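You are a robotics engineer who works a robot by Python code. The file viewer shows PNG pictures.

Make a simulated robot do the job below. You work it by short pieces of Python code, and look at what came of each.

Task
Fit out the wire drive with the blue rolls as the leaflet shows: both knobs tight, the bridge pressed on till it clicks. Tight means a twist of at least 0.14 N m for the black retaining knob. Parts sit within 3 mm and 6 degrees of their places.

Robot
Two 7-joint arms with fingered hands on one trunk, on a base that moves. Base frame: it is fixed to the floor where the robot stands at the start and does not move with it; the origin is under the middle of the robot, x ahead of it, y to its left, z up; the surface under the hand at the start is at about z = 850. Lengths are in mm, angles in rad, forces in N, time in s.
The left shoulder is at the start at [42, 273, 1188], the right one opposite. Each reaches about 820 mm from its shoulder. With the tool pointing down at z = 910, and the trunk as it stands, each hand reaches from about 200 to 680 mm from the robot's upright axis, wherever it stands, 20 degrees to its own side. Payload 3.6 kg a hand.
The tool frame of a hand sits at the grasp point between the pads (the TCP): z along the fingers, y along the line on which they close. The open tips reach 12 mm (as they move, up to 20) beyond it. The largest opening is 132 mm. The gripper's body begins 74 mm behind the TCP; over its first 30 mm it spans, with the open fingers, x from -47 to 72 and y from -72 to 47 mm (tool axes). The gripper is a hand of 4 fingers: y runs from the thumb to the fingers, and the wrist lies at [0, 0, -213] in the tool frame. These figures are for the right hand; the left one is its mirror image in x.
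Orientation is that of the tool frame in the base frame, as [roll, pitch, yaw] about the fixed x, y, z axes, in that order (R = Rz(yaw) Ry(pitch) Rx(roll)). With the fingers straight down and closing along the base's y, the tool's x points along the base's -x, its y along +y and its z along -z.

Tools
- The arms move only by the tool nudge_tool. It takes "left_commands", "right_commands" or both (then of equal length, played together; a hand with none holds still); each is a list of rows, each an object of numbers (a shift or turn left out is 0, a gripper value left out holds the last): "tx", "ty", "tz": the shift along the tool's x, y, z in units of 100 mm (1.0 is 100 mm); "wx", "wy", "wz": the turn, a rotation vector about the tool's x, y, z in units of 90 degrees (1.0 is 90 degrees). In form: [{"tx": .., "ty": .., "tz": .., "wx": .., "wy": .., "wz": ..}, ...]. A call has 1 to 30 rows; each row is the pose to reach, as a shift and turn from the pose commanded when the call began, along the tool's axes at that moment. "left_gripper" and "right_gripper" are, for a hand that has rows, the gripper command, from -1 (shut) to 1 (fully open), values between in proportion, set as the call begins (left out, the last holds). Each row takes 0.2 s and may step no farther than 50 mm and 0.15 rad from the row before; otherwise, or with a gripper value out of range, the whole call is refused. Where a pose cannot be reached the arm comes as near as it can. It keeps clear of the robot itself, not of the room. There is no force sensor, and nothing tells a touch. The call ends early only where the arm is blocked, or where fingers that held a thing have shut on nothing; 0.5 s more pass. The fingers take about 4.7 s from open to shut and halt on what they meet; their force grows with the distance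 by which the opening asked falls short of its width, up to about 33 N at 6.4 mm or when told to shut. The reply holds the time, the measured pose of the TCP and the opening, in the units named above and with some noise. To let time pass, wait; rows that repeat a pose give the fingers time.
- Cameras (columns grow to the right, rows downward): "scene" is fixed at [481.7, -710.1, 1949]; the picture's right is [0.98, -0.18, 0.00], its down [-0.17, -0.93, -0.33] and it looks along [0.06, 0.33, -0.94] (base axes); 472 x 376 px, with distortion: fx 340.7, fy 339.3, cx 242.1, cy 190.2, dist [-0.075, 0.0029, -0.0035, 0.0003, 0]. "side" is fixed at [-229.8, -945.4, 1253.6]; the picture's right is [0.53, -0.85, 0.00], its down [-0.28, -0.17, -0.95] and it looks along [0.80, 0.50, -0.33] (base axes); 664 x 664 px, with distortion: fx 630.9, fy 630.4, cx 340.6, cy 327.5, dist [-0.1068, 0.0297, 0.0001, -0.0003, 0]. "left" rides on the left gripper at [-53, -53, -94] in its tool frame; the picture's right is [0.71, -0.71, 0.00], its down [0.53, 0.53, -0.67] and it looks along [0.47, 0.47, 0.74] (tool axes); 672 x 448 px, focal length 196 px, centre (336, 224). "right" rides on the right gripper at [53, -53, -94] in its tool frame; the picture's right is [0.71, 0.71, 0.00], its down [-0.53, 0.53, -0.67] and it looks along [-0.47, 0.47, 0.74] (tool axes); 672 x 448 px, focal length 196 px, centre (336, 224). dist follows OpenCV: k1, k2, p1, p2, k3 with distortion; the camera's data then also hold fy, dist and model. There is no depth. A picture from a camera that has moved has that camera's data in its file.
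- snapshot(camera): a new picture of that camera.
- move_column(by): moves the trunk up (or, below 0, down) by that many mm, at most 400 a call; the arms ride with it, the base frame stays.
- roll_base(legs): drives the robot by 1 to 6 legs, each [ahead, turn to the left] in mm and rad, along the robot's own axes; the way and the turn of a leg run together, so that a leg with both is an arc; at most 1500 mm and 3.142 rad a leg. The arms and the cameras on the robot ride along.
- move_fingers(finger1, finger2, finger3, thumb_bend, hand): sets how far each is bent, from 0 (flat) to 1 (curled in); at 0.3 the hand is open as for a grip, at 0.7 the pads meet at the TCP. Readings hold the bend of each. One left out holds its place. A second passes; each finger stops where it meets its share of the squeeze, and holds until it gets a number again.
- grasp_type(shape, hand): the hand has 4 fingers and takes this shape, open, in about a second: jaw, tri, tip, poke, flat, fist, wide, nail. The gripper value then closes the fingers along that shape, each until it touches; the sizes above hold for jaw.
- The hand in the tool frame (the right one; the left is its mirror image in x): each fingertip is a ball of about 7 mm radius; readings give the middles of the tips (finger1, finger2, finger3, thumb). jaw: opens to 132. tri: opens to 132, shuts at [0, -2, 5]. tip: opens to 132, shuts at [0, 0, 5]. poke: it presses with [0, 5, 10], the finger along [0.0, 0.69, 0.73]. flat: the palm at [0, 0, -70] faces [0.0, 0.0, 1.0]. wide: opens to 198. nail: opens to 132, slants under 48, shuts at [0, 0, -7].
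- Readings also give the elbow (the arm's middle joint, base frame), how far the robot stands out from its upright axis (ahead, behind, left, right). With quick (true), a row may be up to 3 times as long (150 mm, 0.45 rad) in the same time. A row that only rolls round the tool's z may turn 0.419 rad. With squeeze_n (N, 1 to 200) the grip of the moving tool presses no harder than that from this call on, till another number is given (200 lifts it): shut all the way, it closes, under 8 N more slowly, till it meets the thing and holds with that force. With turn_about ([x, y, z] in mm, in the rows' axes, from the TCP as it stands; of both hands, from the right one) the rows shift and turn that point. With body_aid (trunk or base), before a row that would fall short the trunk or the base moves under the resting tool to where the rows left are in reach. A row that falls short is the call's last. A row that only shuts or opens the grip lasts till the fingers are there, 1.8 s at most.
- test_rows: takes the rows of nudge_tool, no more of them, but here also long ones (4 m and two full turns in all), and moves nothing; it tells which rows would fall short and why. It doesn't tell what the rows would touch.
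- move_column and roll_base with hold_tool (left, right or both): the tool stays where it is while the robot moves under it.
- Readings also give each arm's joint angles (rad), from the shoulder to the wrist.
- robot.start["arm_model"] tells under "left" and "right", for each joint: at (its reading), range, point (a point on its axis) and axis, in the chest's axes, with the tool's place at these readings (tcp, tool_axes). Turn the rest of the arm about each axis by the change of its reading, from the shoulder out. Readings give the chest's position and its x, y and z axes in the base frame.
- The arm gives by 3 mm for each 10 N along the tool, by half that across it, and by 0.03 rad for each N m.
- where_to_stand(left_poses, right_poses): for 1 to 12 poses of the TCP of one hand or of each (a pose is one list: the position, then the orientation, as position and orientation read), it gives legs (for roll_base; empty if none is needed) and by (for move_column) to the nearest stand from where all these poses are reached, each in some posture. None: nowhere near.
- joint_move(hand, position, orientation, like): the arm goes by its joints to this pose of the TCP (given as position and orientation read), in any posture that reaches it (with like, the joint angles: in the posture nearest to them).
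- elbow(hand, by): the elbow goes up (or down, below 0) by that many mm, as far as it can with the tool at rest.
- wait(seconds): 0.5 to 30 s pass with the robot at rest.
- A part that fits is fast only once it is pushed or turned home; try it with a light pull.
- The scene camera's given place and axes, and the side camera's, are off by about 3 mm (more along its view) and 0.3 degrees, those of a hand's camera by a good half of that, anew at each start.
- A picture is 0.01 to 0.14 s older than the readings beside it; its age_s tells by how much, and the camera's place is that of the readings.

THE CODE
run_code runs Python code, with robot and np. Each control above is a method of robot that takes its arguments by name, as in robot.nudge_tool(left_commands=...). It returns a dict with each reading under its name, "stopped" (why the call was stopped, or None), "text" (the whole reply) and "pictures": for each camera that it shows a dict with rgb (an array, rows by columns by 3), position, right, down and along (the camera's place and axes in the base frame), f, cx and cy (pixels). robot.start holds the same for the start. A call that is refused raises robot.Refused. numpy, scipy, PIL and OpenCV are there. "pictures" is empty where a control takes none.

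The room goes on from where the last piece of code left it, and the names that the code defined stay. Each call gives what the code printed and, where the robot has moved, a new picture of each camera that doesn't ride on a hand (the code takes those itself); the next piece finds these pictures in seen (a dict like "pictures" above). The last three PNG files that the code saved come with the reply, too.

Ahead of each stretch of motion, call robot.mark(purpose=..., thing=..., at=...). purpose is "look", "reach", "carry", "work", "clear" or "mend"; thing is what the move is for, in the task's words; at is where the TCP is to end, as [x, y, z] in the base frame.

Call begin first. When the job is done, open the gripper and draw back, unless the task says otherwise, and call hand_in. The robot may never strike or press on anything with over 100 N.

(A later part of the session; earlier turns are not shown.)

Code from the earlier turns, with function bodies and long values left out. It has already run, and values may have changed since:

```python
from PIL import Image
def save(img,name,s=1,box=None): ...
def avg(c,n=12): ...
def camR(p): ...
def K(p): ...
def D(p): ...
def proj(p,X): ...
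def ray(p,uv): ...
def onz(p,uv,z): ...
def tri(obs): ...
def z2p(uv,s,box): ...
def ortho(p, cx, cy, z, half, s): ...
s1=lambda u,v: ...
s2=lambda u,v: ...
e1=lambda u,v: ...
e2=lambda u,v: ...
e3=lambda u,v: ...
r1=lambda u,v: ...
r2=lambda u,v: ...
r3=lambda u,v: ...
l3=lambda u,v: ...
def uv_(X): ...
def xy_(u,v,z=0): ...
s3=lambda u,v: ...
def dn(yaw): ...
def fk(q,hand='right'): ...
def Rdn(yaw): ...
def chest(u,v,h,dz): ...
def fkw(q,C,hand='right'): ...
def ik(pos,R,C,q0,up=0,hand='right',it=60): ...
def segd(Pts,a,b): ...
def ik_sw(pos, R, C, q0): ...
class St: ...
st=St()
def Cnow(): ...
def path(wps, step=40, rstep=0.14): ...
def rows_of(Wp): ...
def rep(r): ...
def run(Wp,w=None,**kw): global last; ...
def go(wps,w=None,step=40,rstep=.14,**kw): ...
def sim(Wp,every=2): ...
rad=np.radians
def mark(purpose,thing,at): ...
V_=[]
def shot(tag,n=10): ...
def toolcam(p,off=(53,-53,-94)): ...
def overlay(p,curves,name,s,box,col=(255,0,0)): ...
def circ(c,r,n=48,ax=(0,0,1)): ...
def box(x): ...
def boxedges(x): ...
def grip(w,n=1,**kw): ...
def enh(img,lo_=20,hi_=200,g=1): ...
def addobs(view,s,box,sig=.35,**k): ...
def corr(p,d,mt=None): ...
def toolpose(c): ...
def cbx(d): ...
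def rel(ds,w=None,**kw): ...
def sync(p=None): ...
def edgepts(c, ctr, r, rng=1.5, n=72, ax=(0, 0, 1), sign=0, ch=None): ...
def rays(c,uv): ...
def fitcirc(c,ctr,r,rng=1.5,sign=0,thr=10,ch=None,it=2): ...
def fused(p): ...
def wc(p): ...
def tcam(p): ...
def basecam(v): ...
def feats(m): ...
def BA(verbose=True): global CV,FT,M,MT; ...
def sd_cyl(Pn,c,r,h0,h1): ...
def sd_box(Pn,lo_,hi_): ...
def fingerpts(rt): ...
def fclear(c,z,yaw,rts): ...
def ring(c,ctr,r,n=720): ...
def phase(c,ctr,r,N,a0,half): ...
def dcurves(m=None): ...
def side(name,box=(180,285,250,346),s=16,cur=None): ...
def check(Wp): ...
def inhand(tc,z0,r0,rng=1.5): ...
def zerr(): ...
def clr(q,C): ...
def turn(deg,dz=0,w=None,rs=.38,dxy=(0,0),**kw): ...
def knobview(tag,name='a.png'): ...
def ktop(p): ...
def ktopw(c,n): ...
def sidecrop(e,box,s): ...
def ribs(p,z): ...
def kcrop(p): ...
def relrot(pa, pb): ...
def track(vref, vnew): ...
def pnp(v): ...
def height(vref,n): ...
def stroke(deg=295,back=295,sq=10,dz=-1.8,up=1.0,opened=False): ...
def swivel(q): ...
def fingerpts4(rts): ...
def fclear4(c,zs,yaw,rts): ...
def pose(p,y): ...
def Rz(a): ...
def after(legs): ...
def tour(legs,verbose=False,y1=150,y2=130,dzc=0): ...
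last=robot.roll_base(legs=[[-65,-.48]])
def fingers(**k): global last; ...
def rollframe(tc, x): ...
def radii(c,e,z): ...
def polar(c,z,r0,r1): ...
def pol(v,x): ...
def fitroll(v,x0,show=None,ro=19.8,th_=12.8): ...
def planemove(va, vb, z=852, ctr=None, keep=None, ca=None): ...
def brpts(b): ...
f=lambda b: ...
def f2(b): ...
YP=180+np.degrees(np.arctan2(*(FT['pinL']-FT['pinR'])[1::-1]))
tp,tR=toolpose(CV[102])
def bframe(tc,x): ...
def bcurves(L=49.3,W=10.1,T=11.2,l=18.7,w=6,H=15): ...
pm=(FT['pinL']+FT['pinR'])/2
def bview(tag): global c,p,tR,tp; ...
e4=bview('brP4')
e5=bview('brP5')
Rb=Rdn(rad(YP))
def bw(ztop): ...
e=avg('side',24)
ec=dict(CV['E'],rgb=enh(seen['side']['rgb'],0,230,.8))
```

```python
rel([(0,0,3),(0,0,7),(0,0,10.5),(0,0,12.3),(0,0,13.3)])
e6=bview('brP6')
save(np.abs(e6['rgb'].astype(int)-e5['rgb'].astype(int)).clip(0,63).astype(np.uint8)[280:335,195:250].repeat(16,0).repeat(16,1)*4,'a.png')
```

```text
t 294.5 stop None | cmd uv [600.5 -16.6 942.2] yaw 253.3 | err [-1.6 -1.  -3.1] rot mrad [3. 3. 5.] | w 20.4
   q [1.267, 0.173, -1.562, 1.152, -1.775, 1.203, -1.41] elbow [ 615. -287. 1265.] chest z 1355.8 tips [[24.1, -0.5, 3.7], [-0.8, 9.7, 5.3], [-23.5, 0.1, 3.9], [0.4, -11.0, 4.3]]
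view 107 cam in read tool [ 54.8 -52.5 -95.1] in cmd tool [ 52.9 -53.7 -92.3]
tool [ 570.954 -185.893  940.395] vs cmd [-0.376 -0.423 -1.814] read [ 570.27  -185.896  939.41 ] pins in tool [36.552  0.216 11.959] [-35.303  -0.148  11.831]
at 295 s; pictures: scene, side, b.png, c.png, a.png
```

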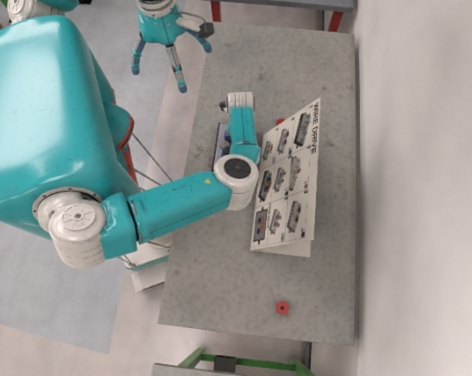

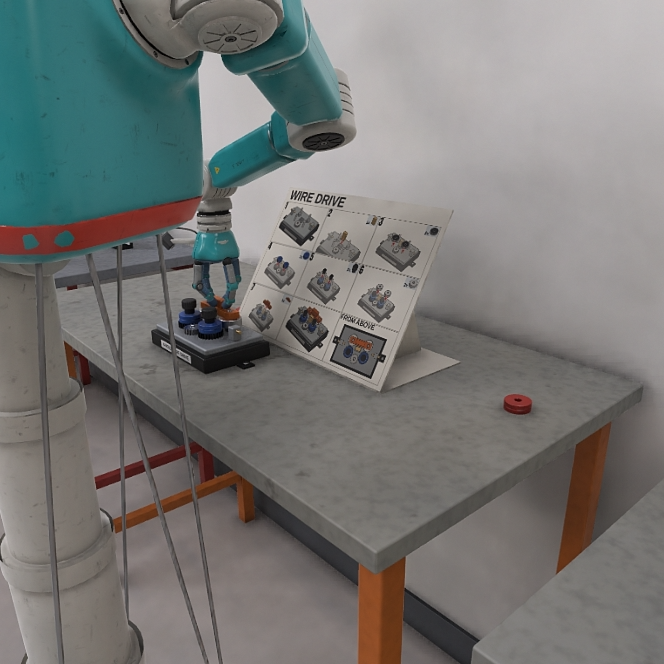

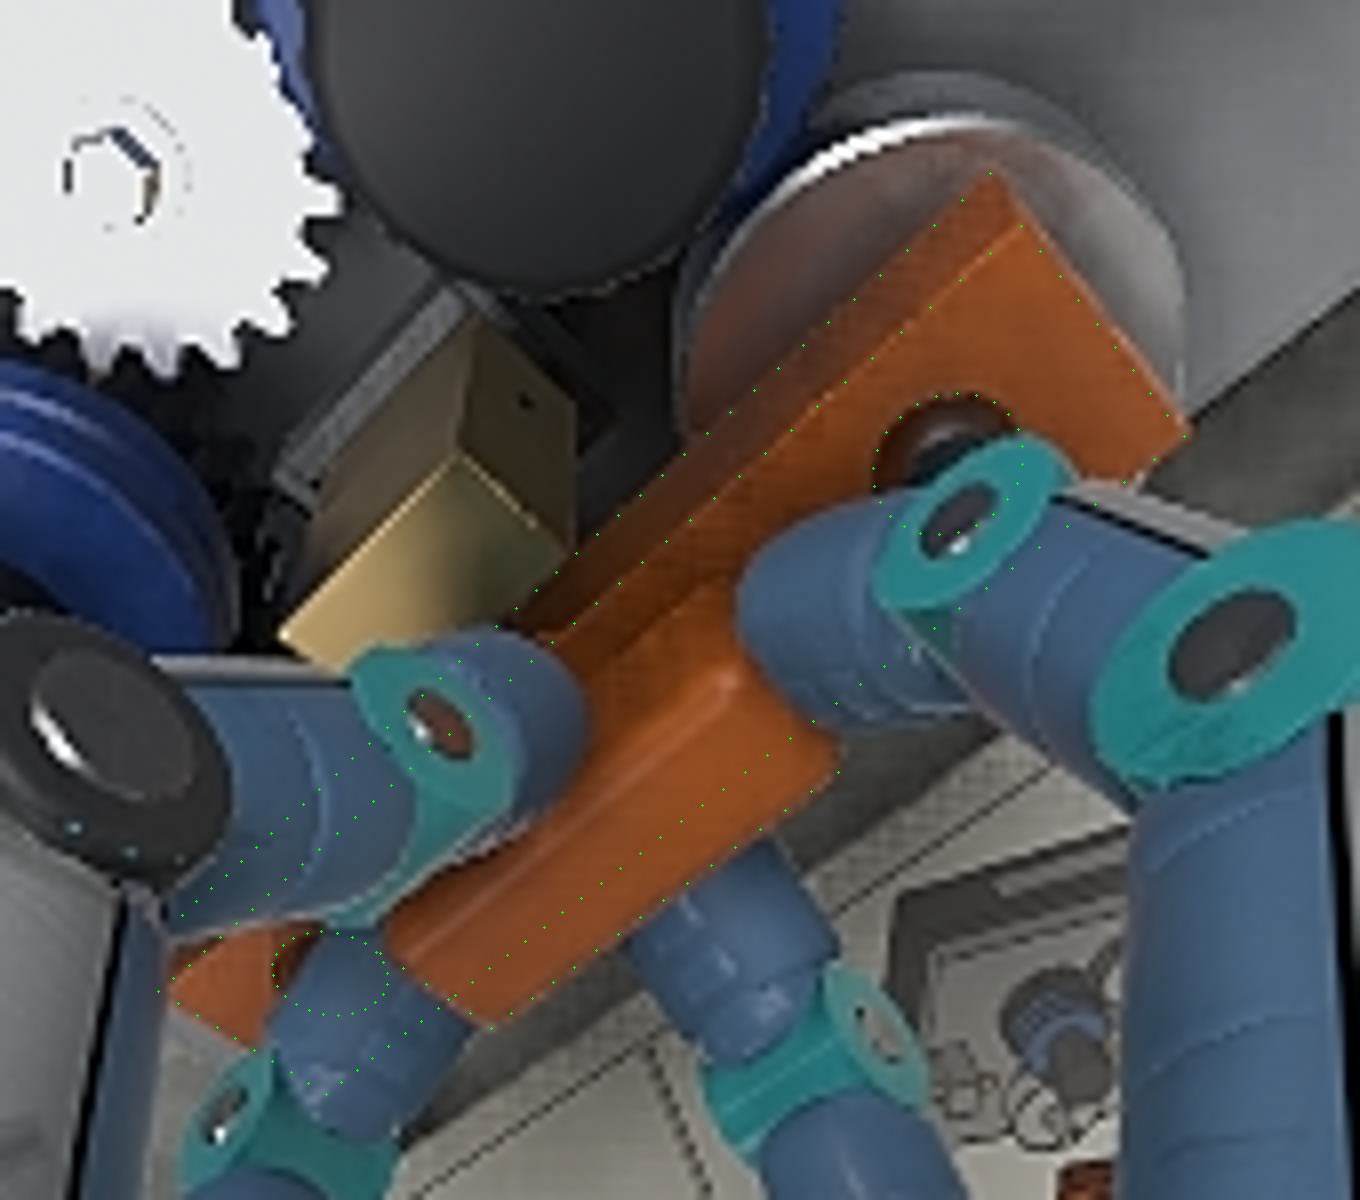

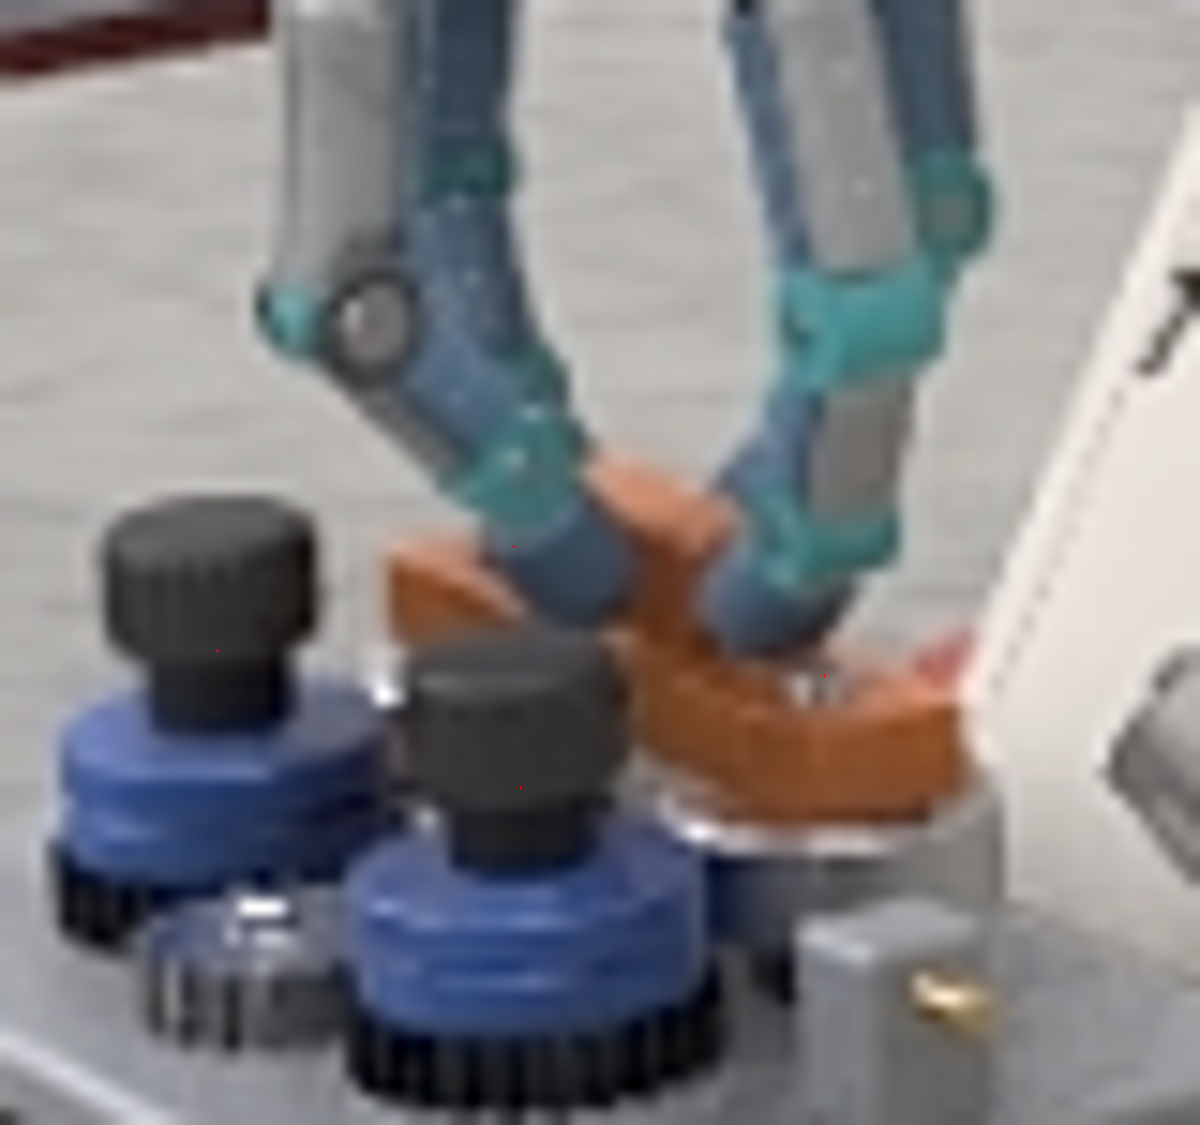

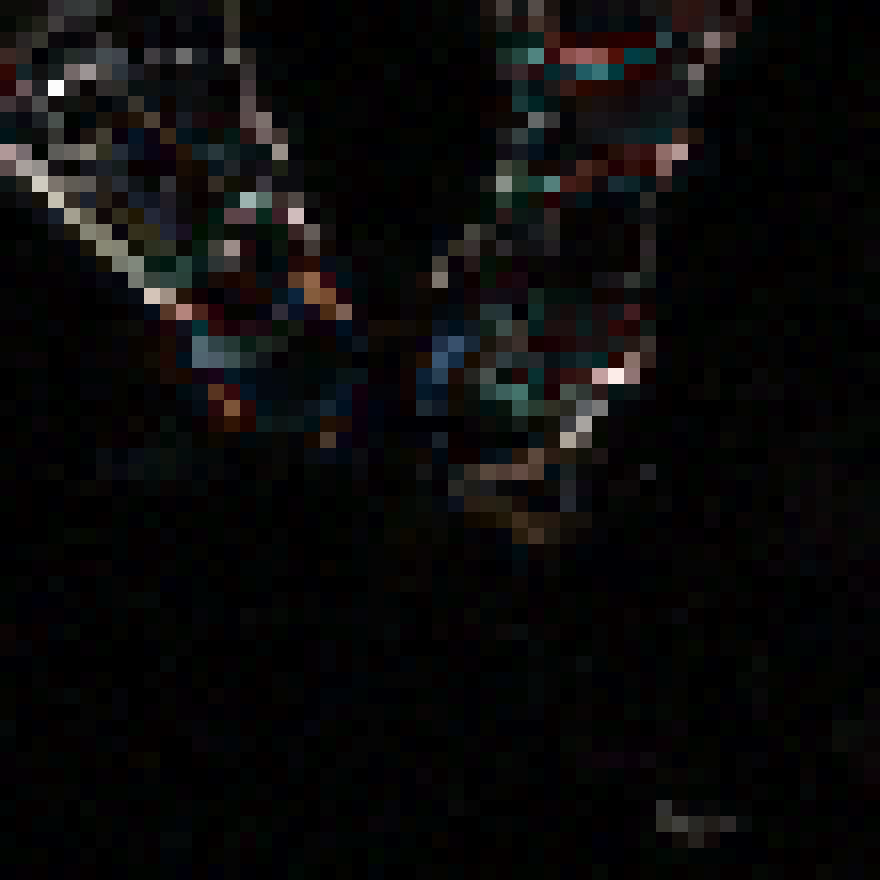

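```python
mark('clear','bridge',xy_(520,-200,1010))
grip(47)
e7=bview('brP7'); print(relrot(V_[107],V_[108]))
```

```text
t 296.0 stop None | cmd uv [600.5 -16.6 942.2] yaw 253.3 | err [ 0.6 -0.4  0.5] rot mrad [5. 2. 4.] | w 49.1
   q [1.272, 0.178, -1.559, 1.159, -1.773, 1.204, -1.408] elbow [ 615. -285. 1268.] chest z 1355.9 tips [[30.2, -0.4, 5.3], [-0.8, 29.4, 5.7], [-31.1, -0.4, 5.5], [-0.8, -30.1, 5.0]]
view 108 cam in read tool [ 54.3 -53.8 -95.2] in cmd tool [ 53.4 -53.  -96.1]
tool [ 571.867 -185.753  943.145] vs cmd [ 0.537 -0.282  0.937] read [ 571.793 -185.384  943.075] pins in tool [36.136 -0.637 14.757] [-35.719  -0.958  14.54 ]
('shift', array([0.53, 0.01, 3.04]), 'rot mrad', array([ 0.7, -1.6, -0.7]), 180, np.float64(0.18))
at 296 s; pictures: scene, side, b.png, c.png
```

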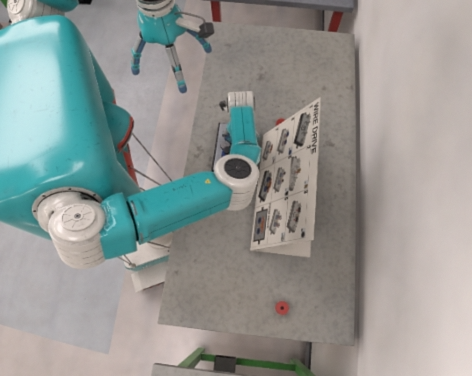

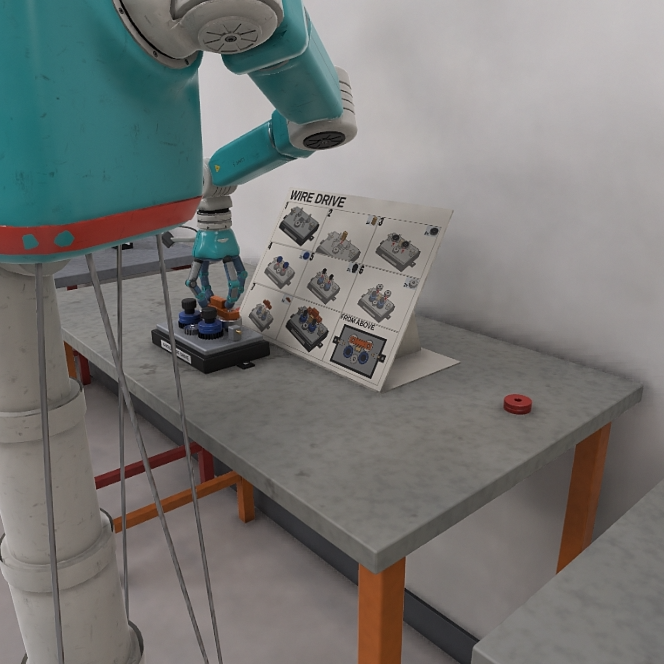

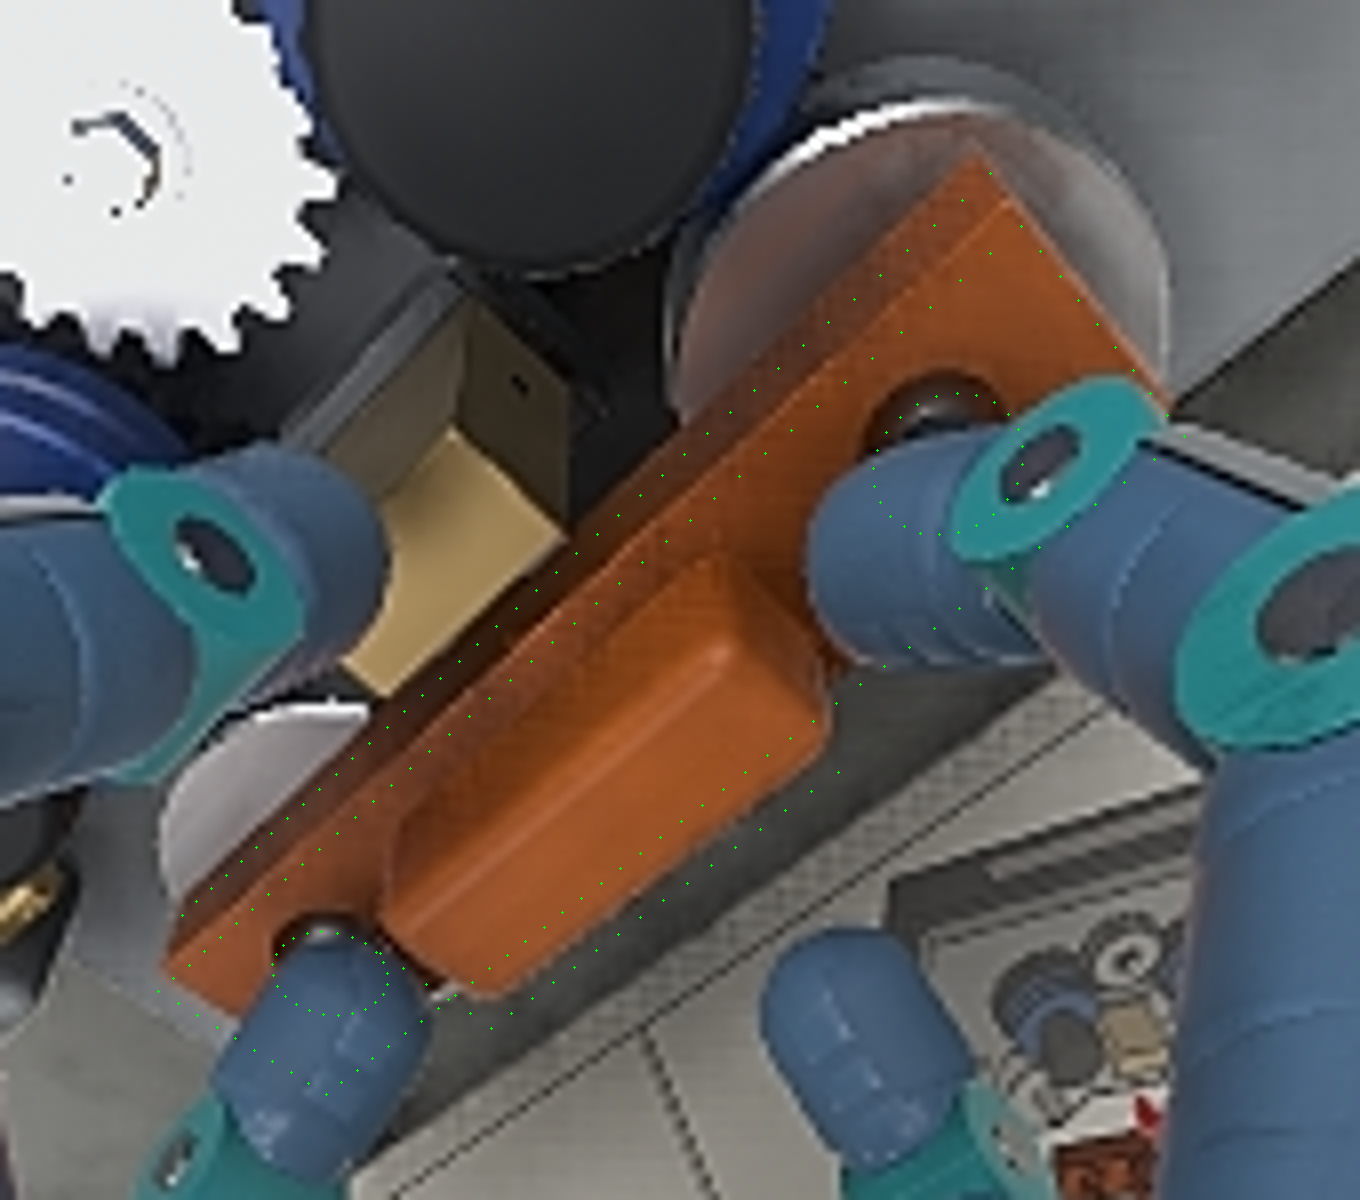

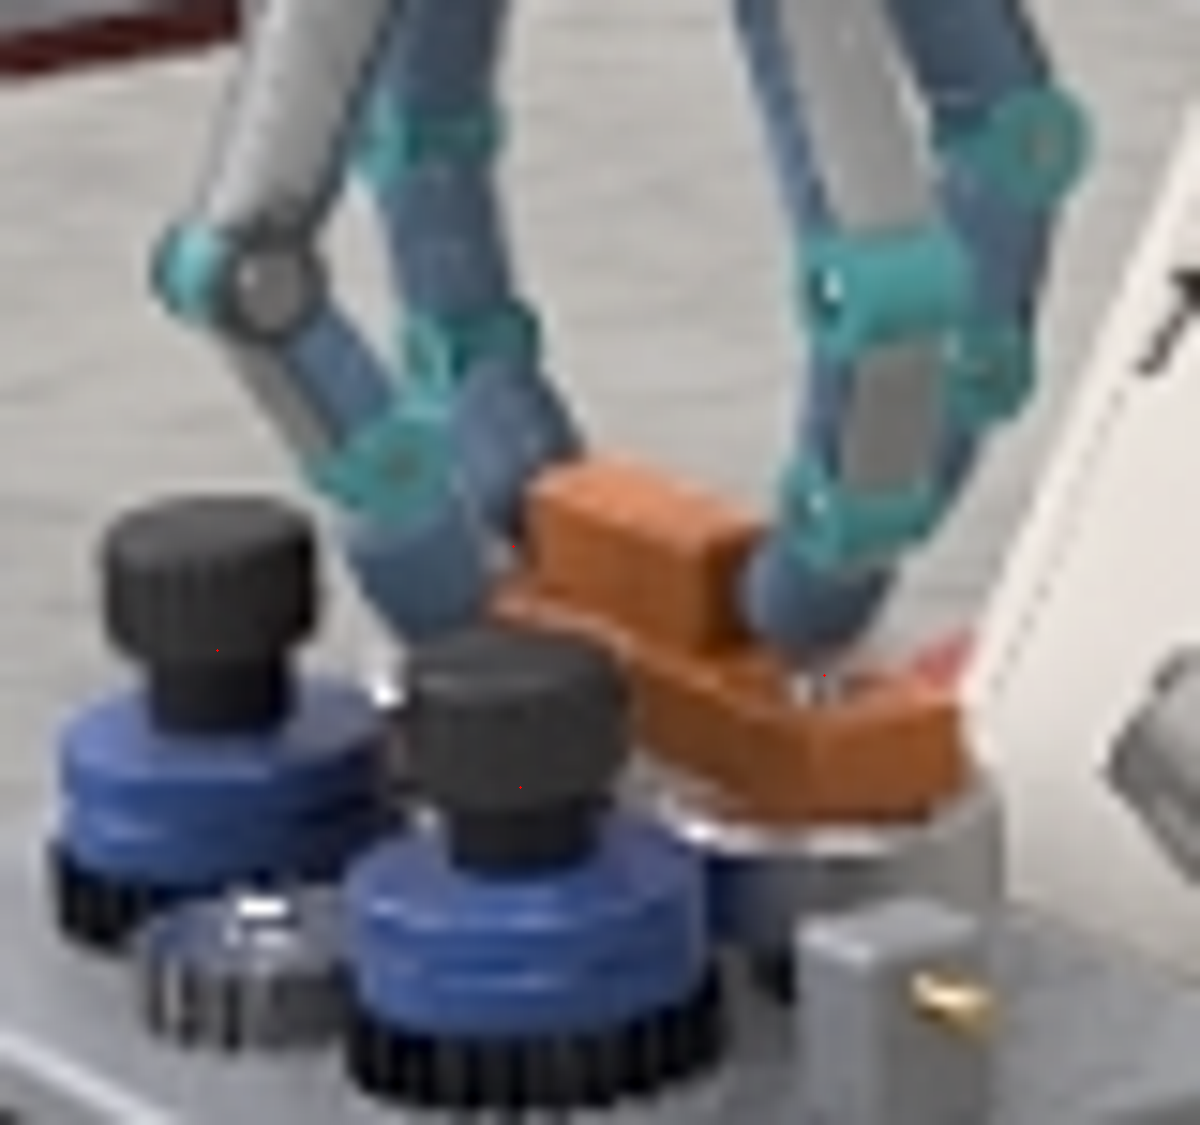

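```python
st.p=tp.copy(); end=xy_(540,-120,1050); mark('clear','bridge',end)
Wp=path([(st.p+[0,0,20],st.yaw),(st.p+[-2,0,45],st.yaw),(end,st.yaw)],step=38)
if check(Wp):
    run(Wp,w=90)
    p=shot('end',12); Image.fromarray(p['rgb']).resize((1344,896),Image.BICUBIC).save('a.png')
    side('b.png',(148,280,278,378),10,[[FT['pinL'],FT['pinR']]])
    sc=avg('scene',8); S0=robot.start['pictures']['scene']['rgb']
    save(np.array(Image.fromarray(np.hstack([S0[60:360,150:370],sc['rgb'][60:360,150:370]])).resize((1320,900),Image.BICUBIC)),'c.png')
```

```text
min leaflet clearance 72 ik err 0.0 elbow max u 670 margin [1.58 0.6  1.02 0.57 1.08 0.66 1.61] every row is in reach
t 297.7 stop None | cmd uv [ 540. -120. 1050.] yaw 253.3 | err [-1.4 -1.4 -1.6] rot mrad [6. 1. 3.] | w 86.7
   q [1.379, 0.552, -1.511, 1.96, -1.78, 1.347, -0.979] elbow [ 671. -371. 1330.] chest z 1355.9 tips [[51.6, 0.2, 5.0], [0.2, 51.0, 5.3], [-51.3, -0.1, 4.9], [-0.1, -51.5, 4.5]]
view 109 cam in read tool [ 53.7 -51.6 -95.4] in cmd tool [ 51.2 -52.5 -94.3]
at 298 s; pictures: scene, side, a.png, b.png, c.png
```

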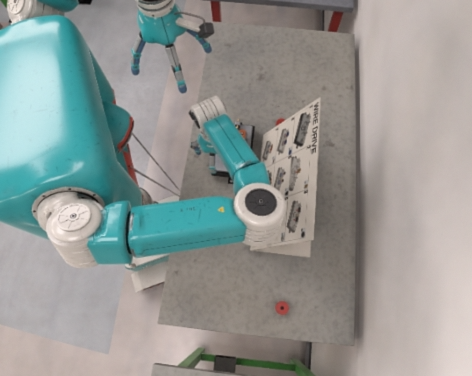

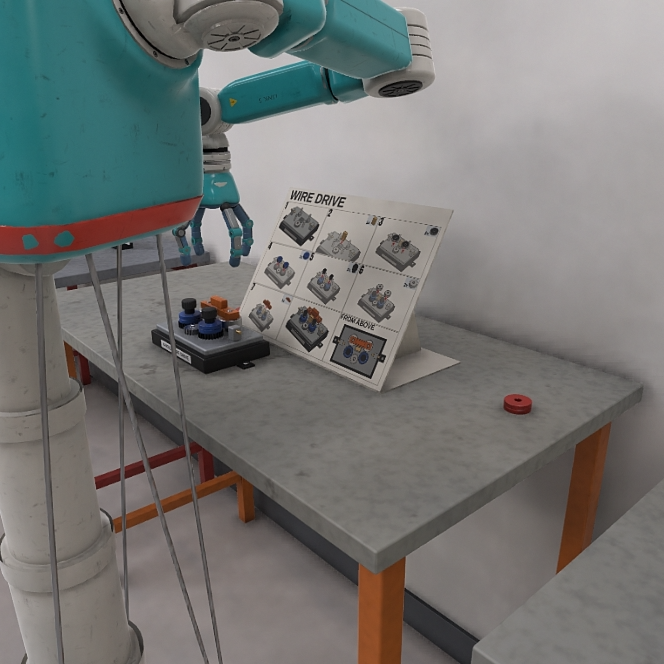

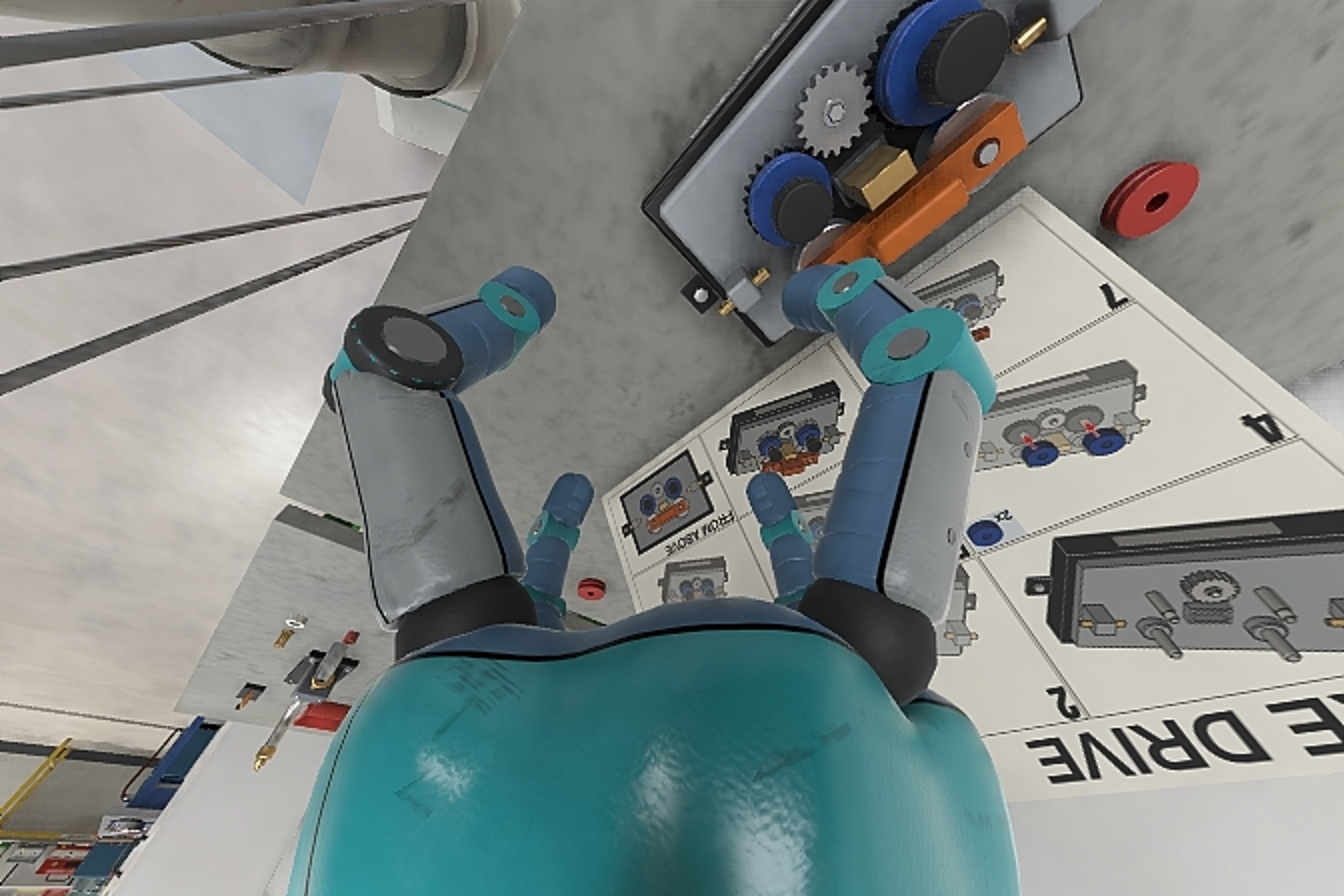

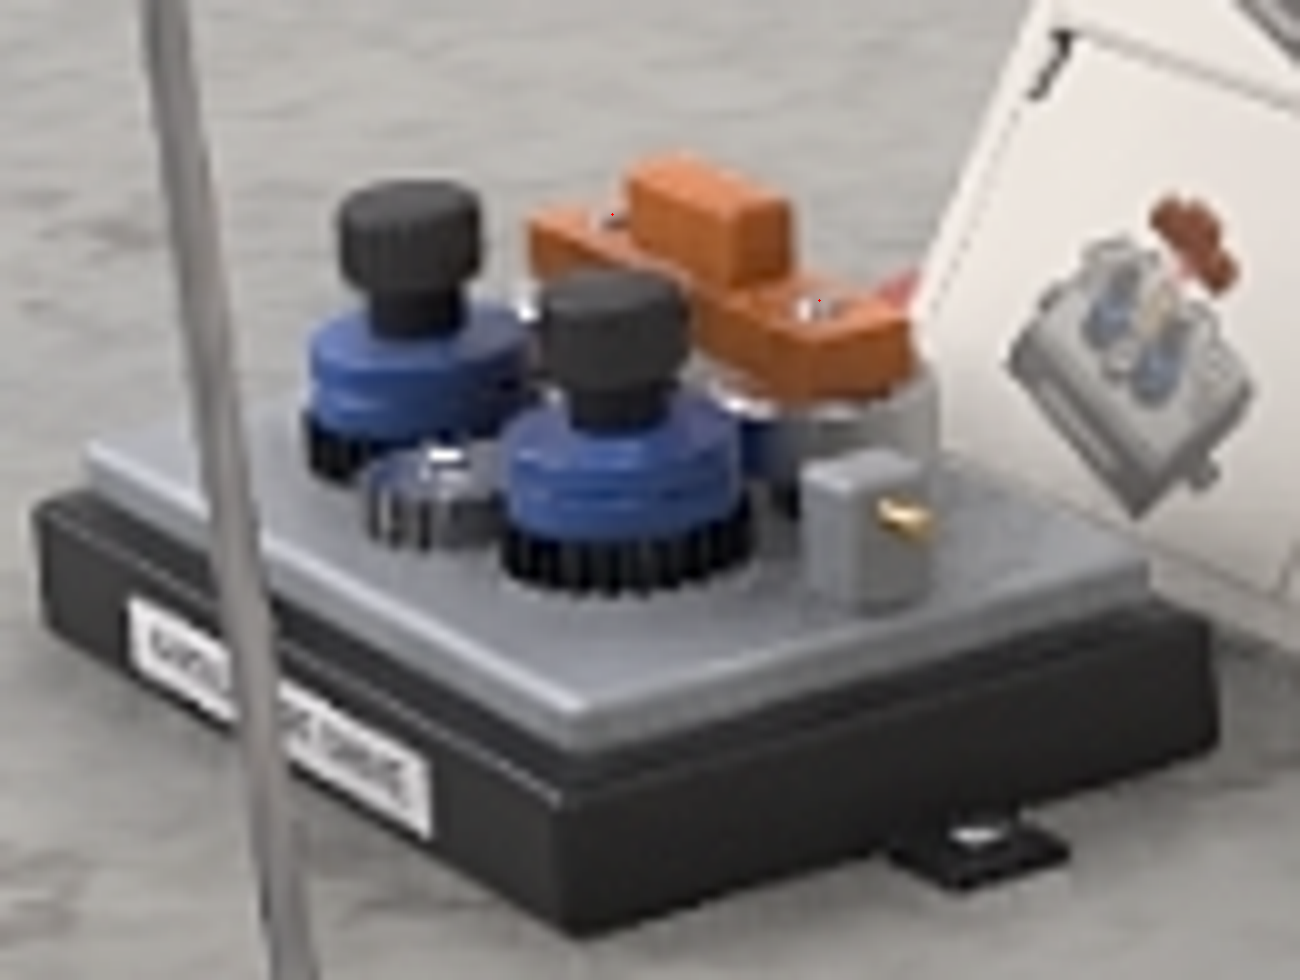

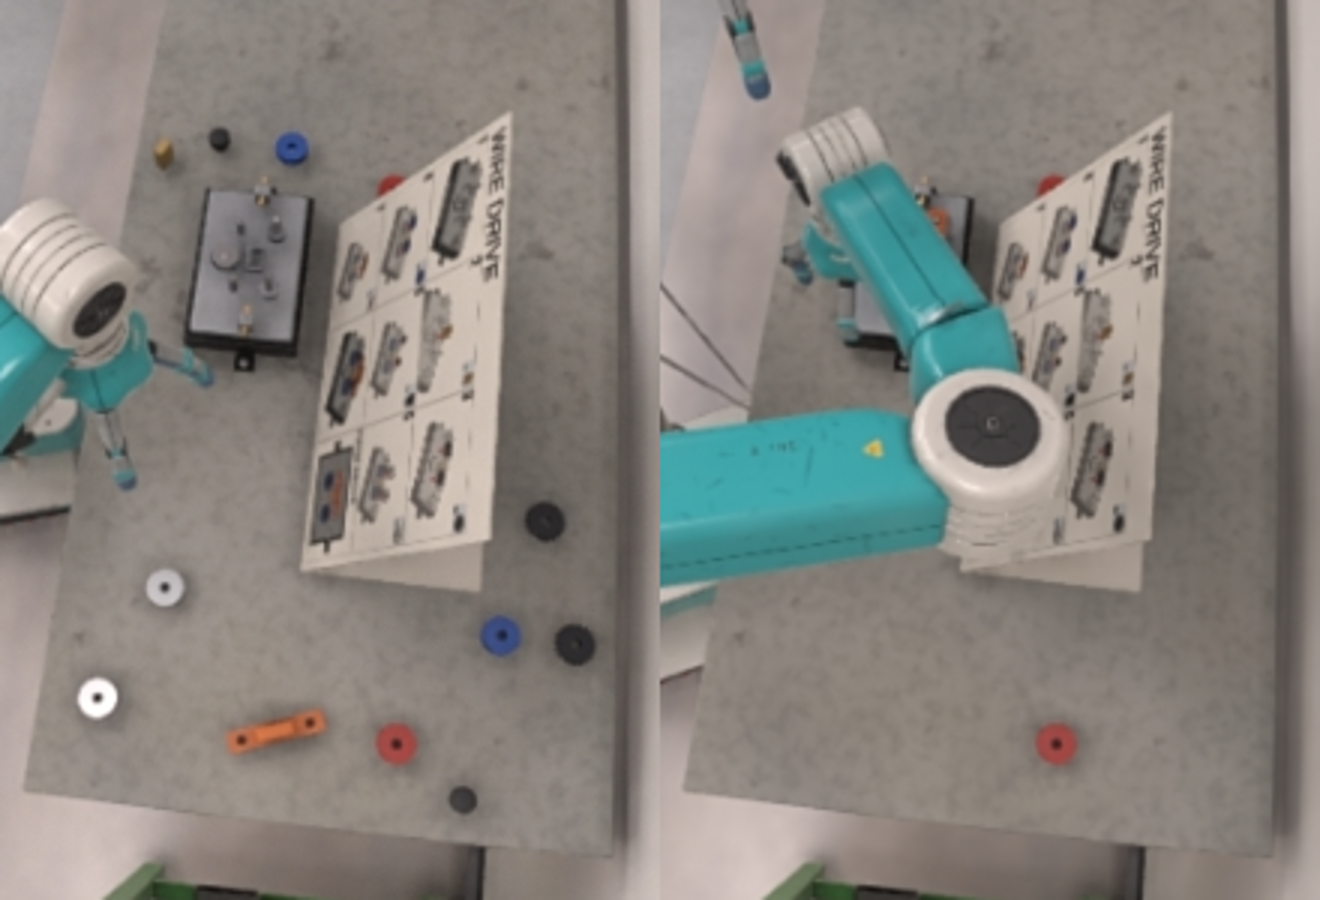

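Request:
hand_in()

```text
Handed in.
```

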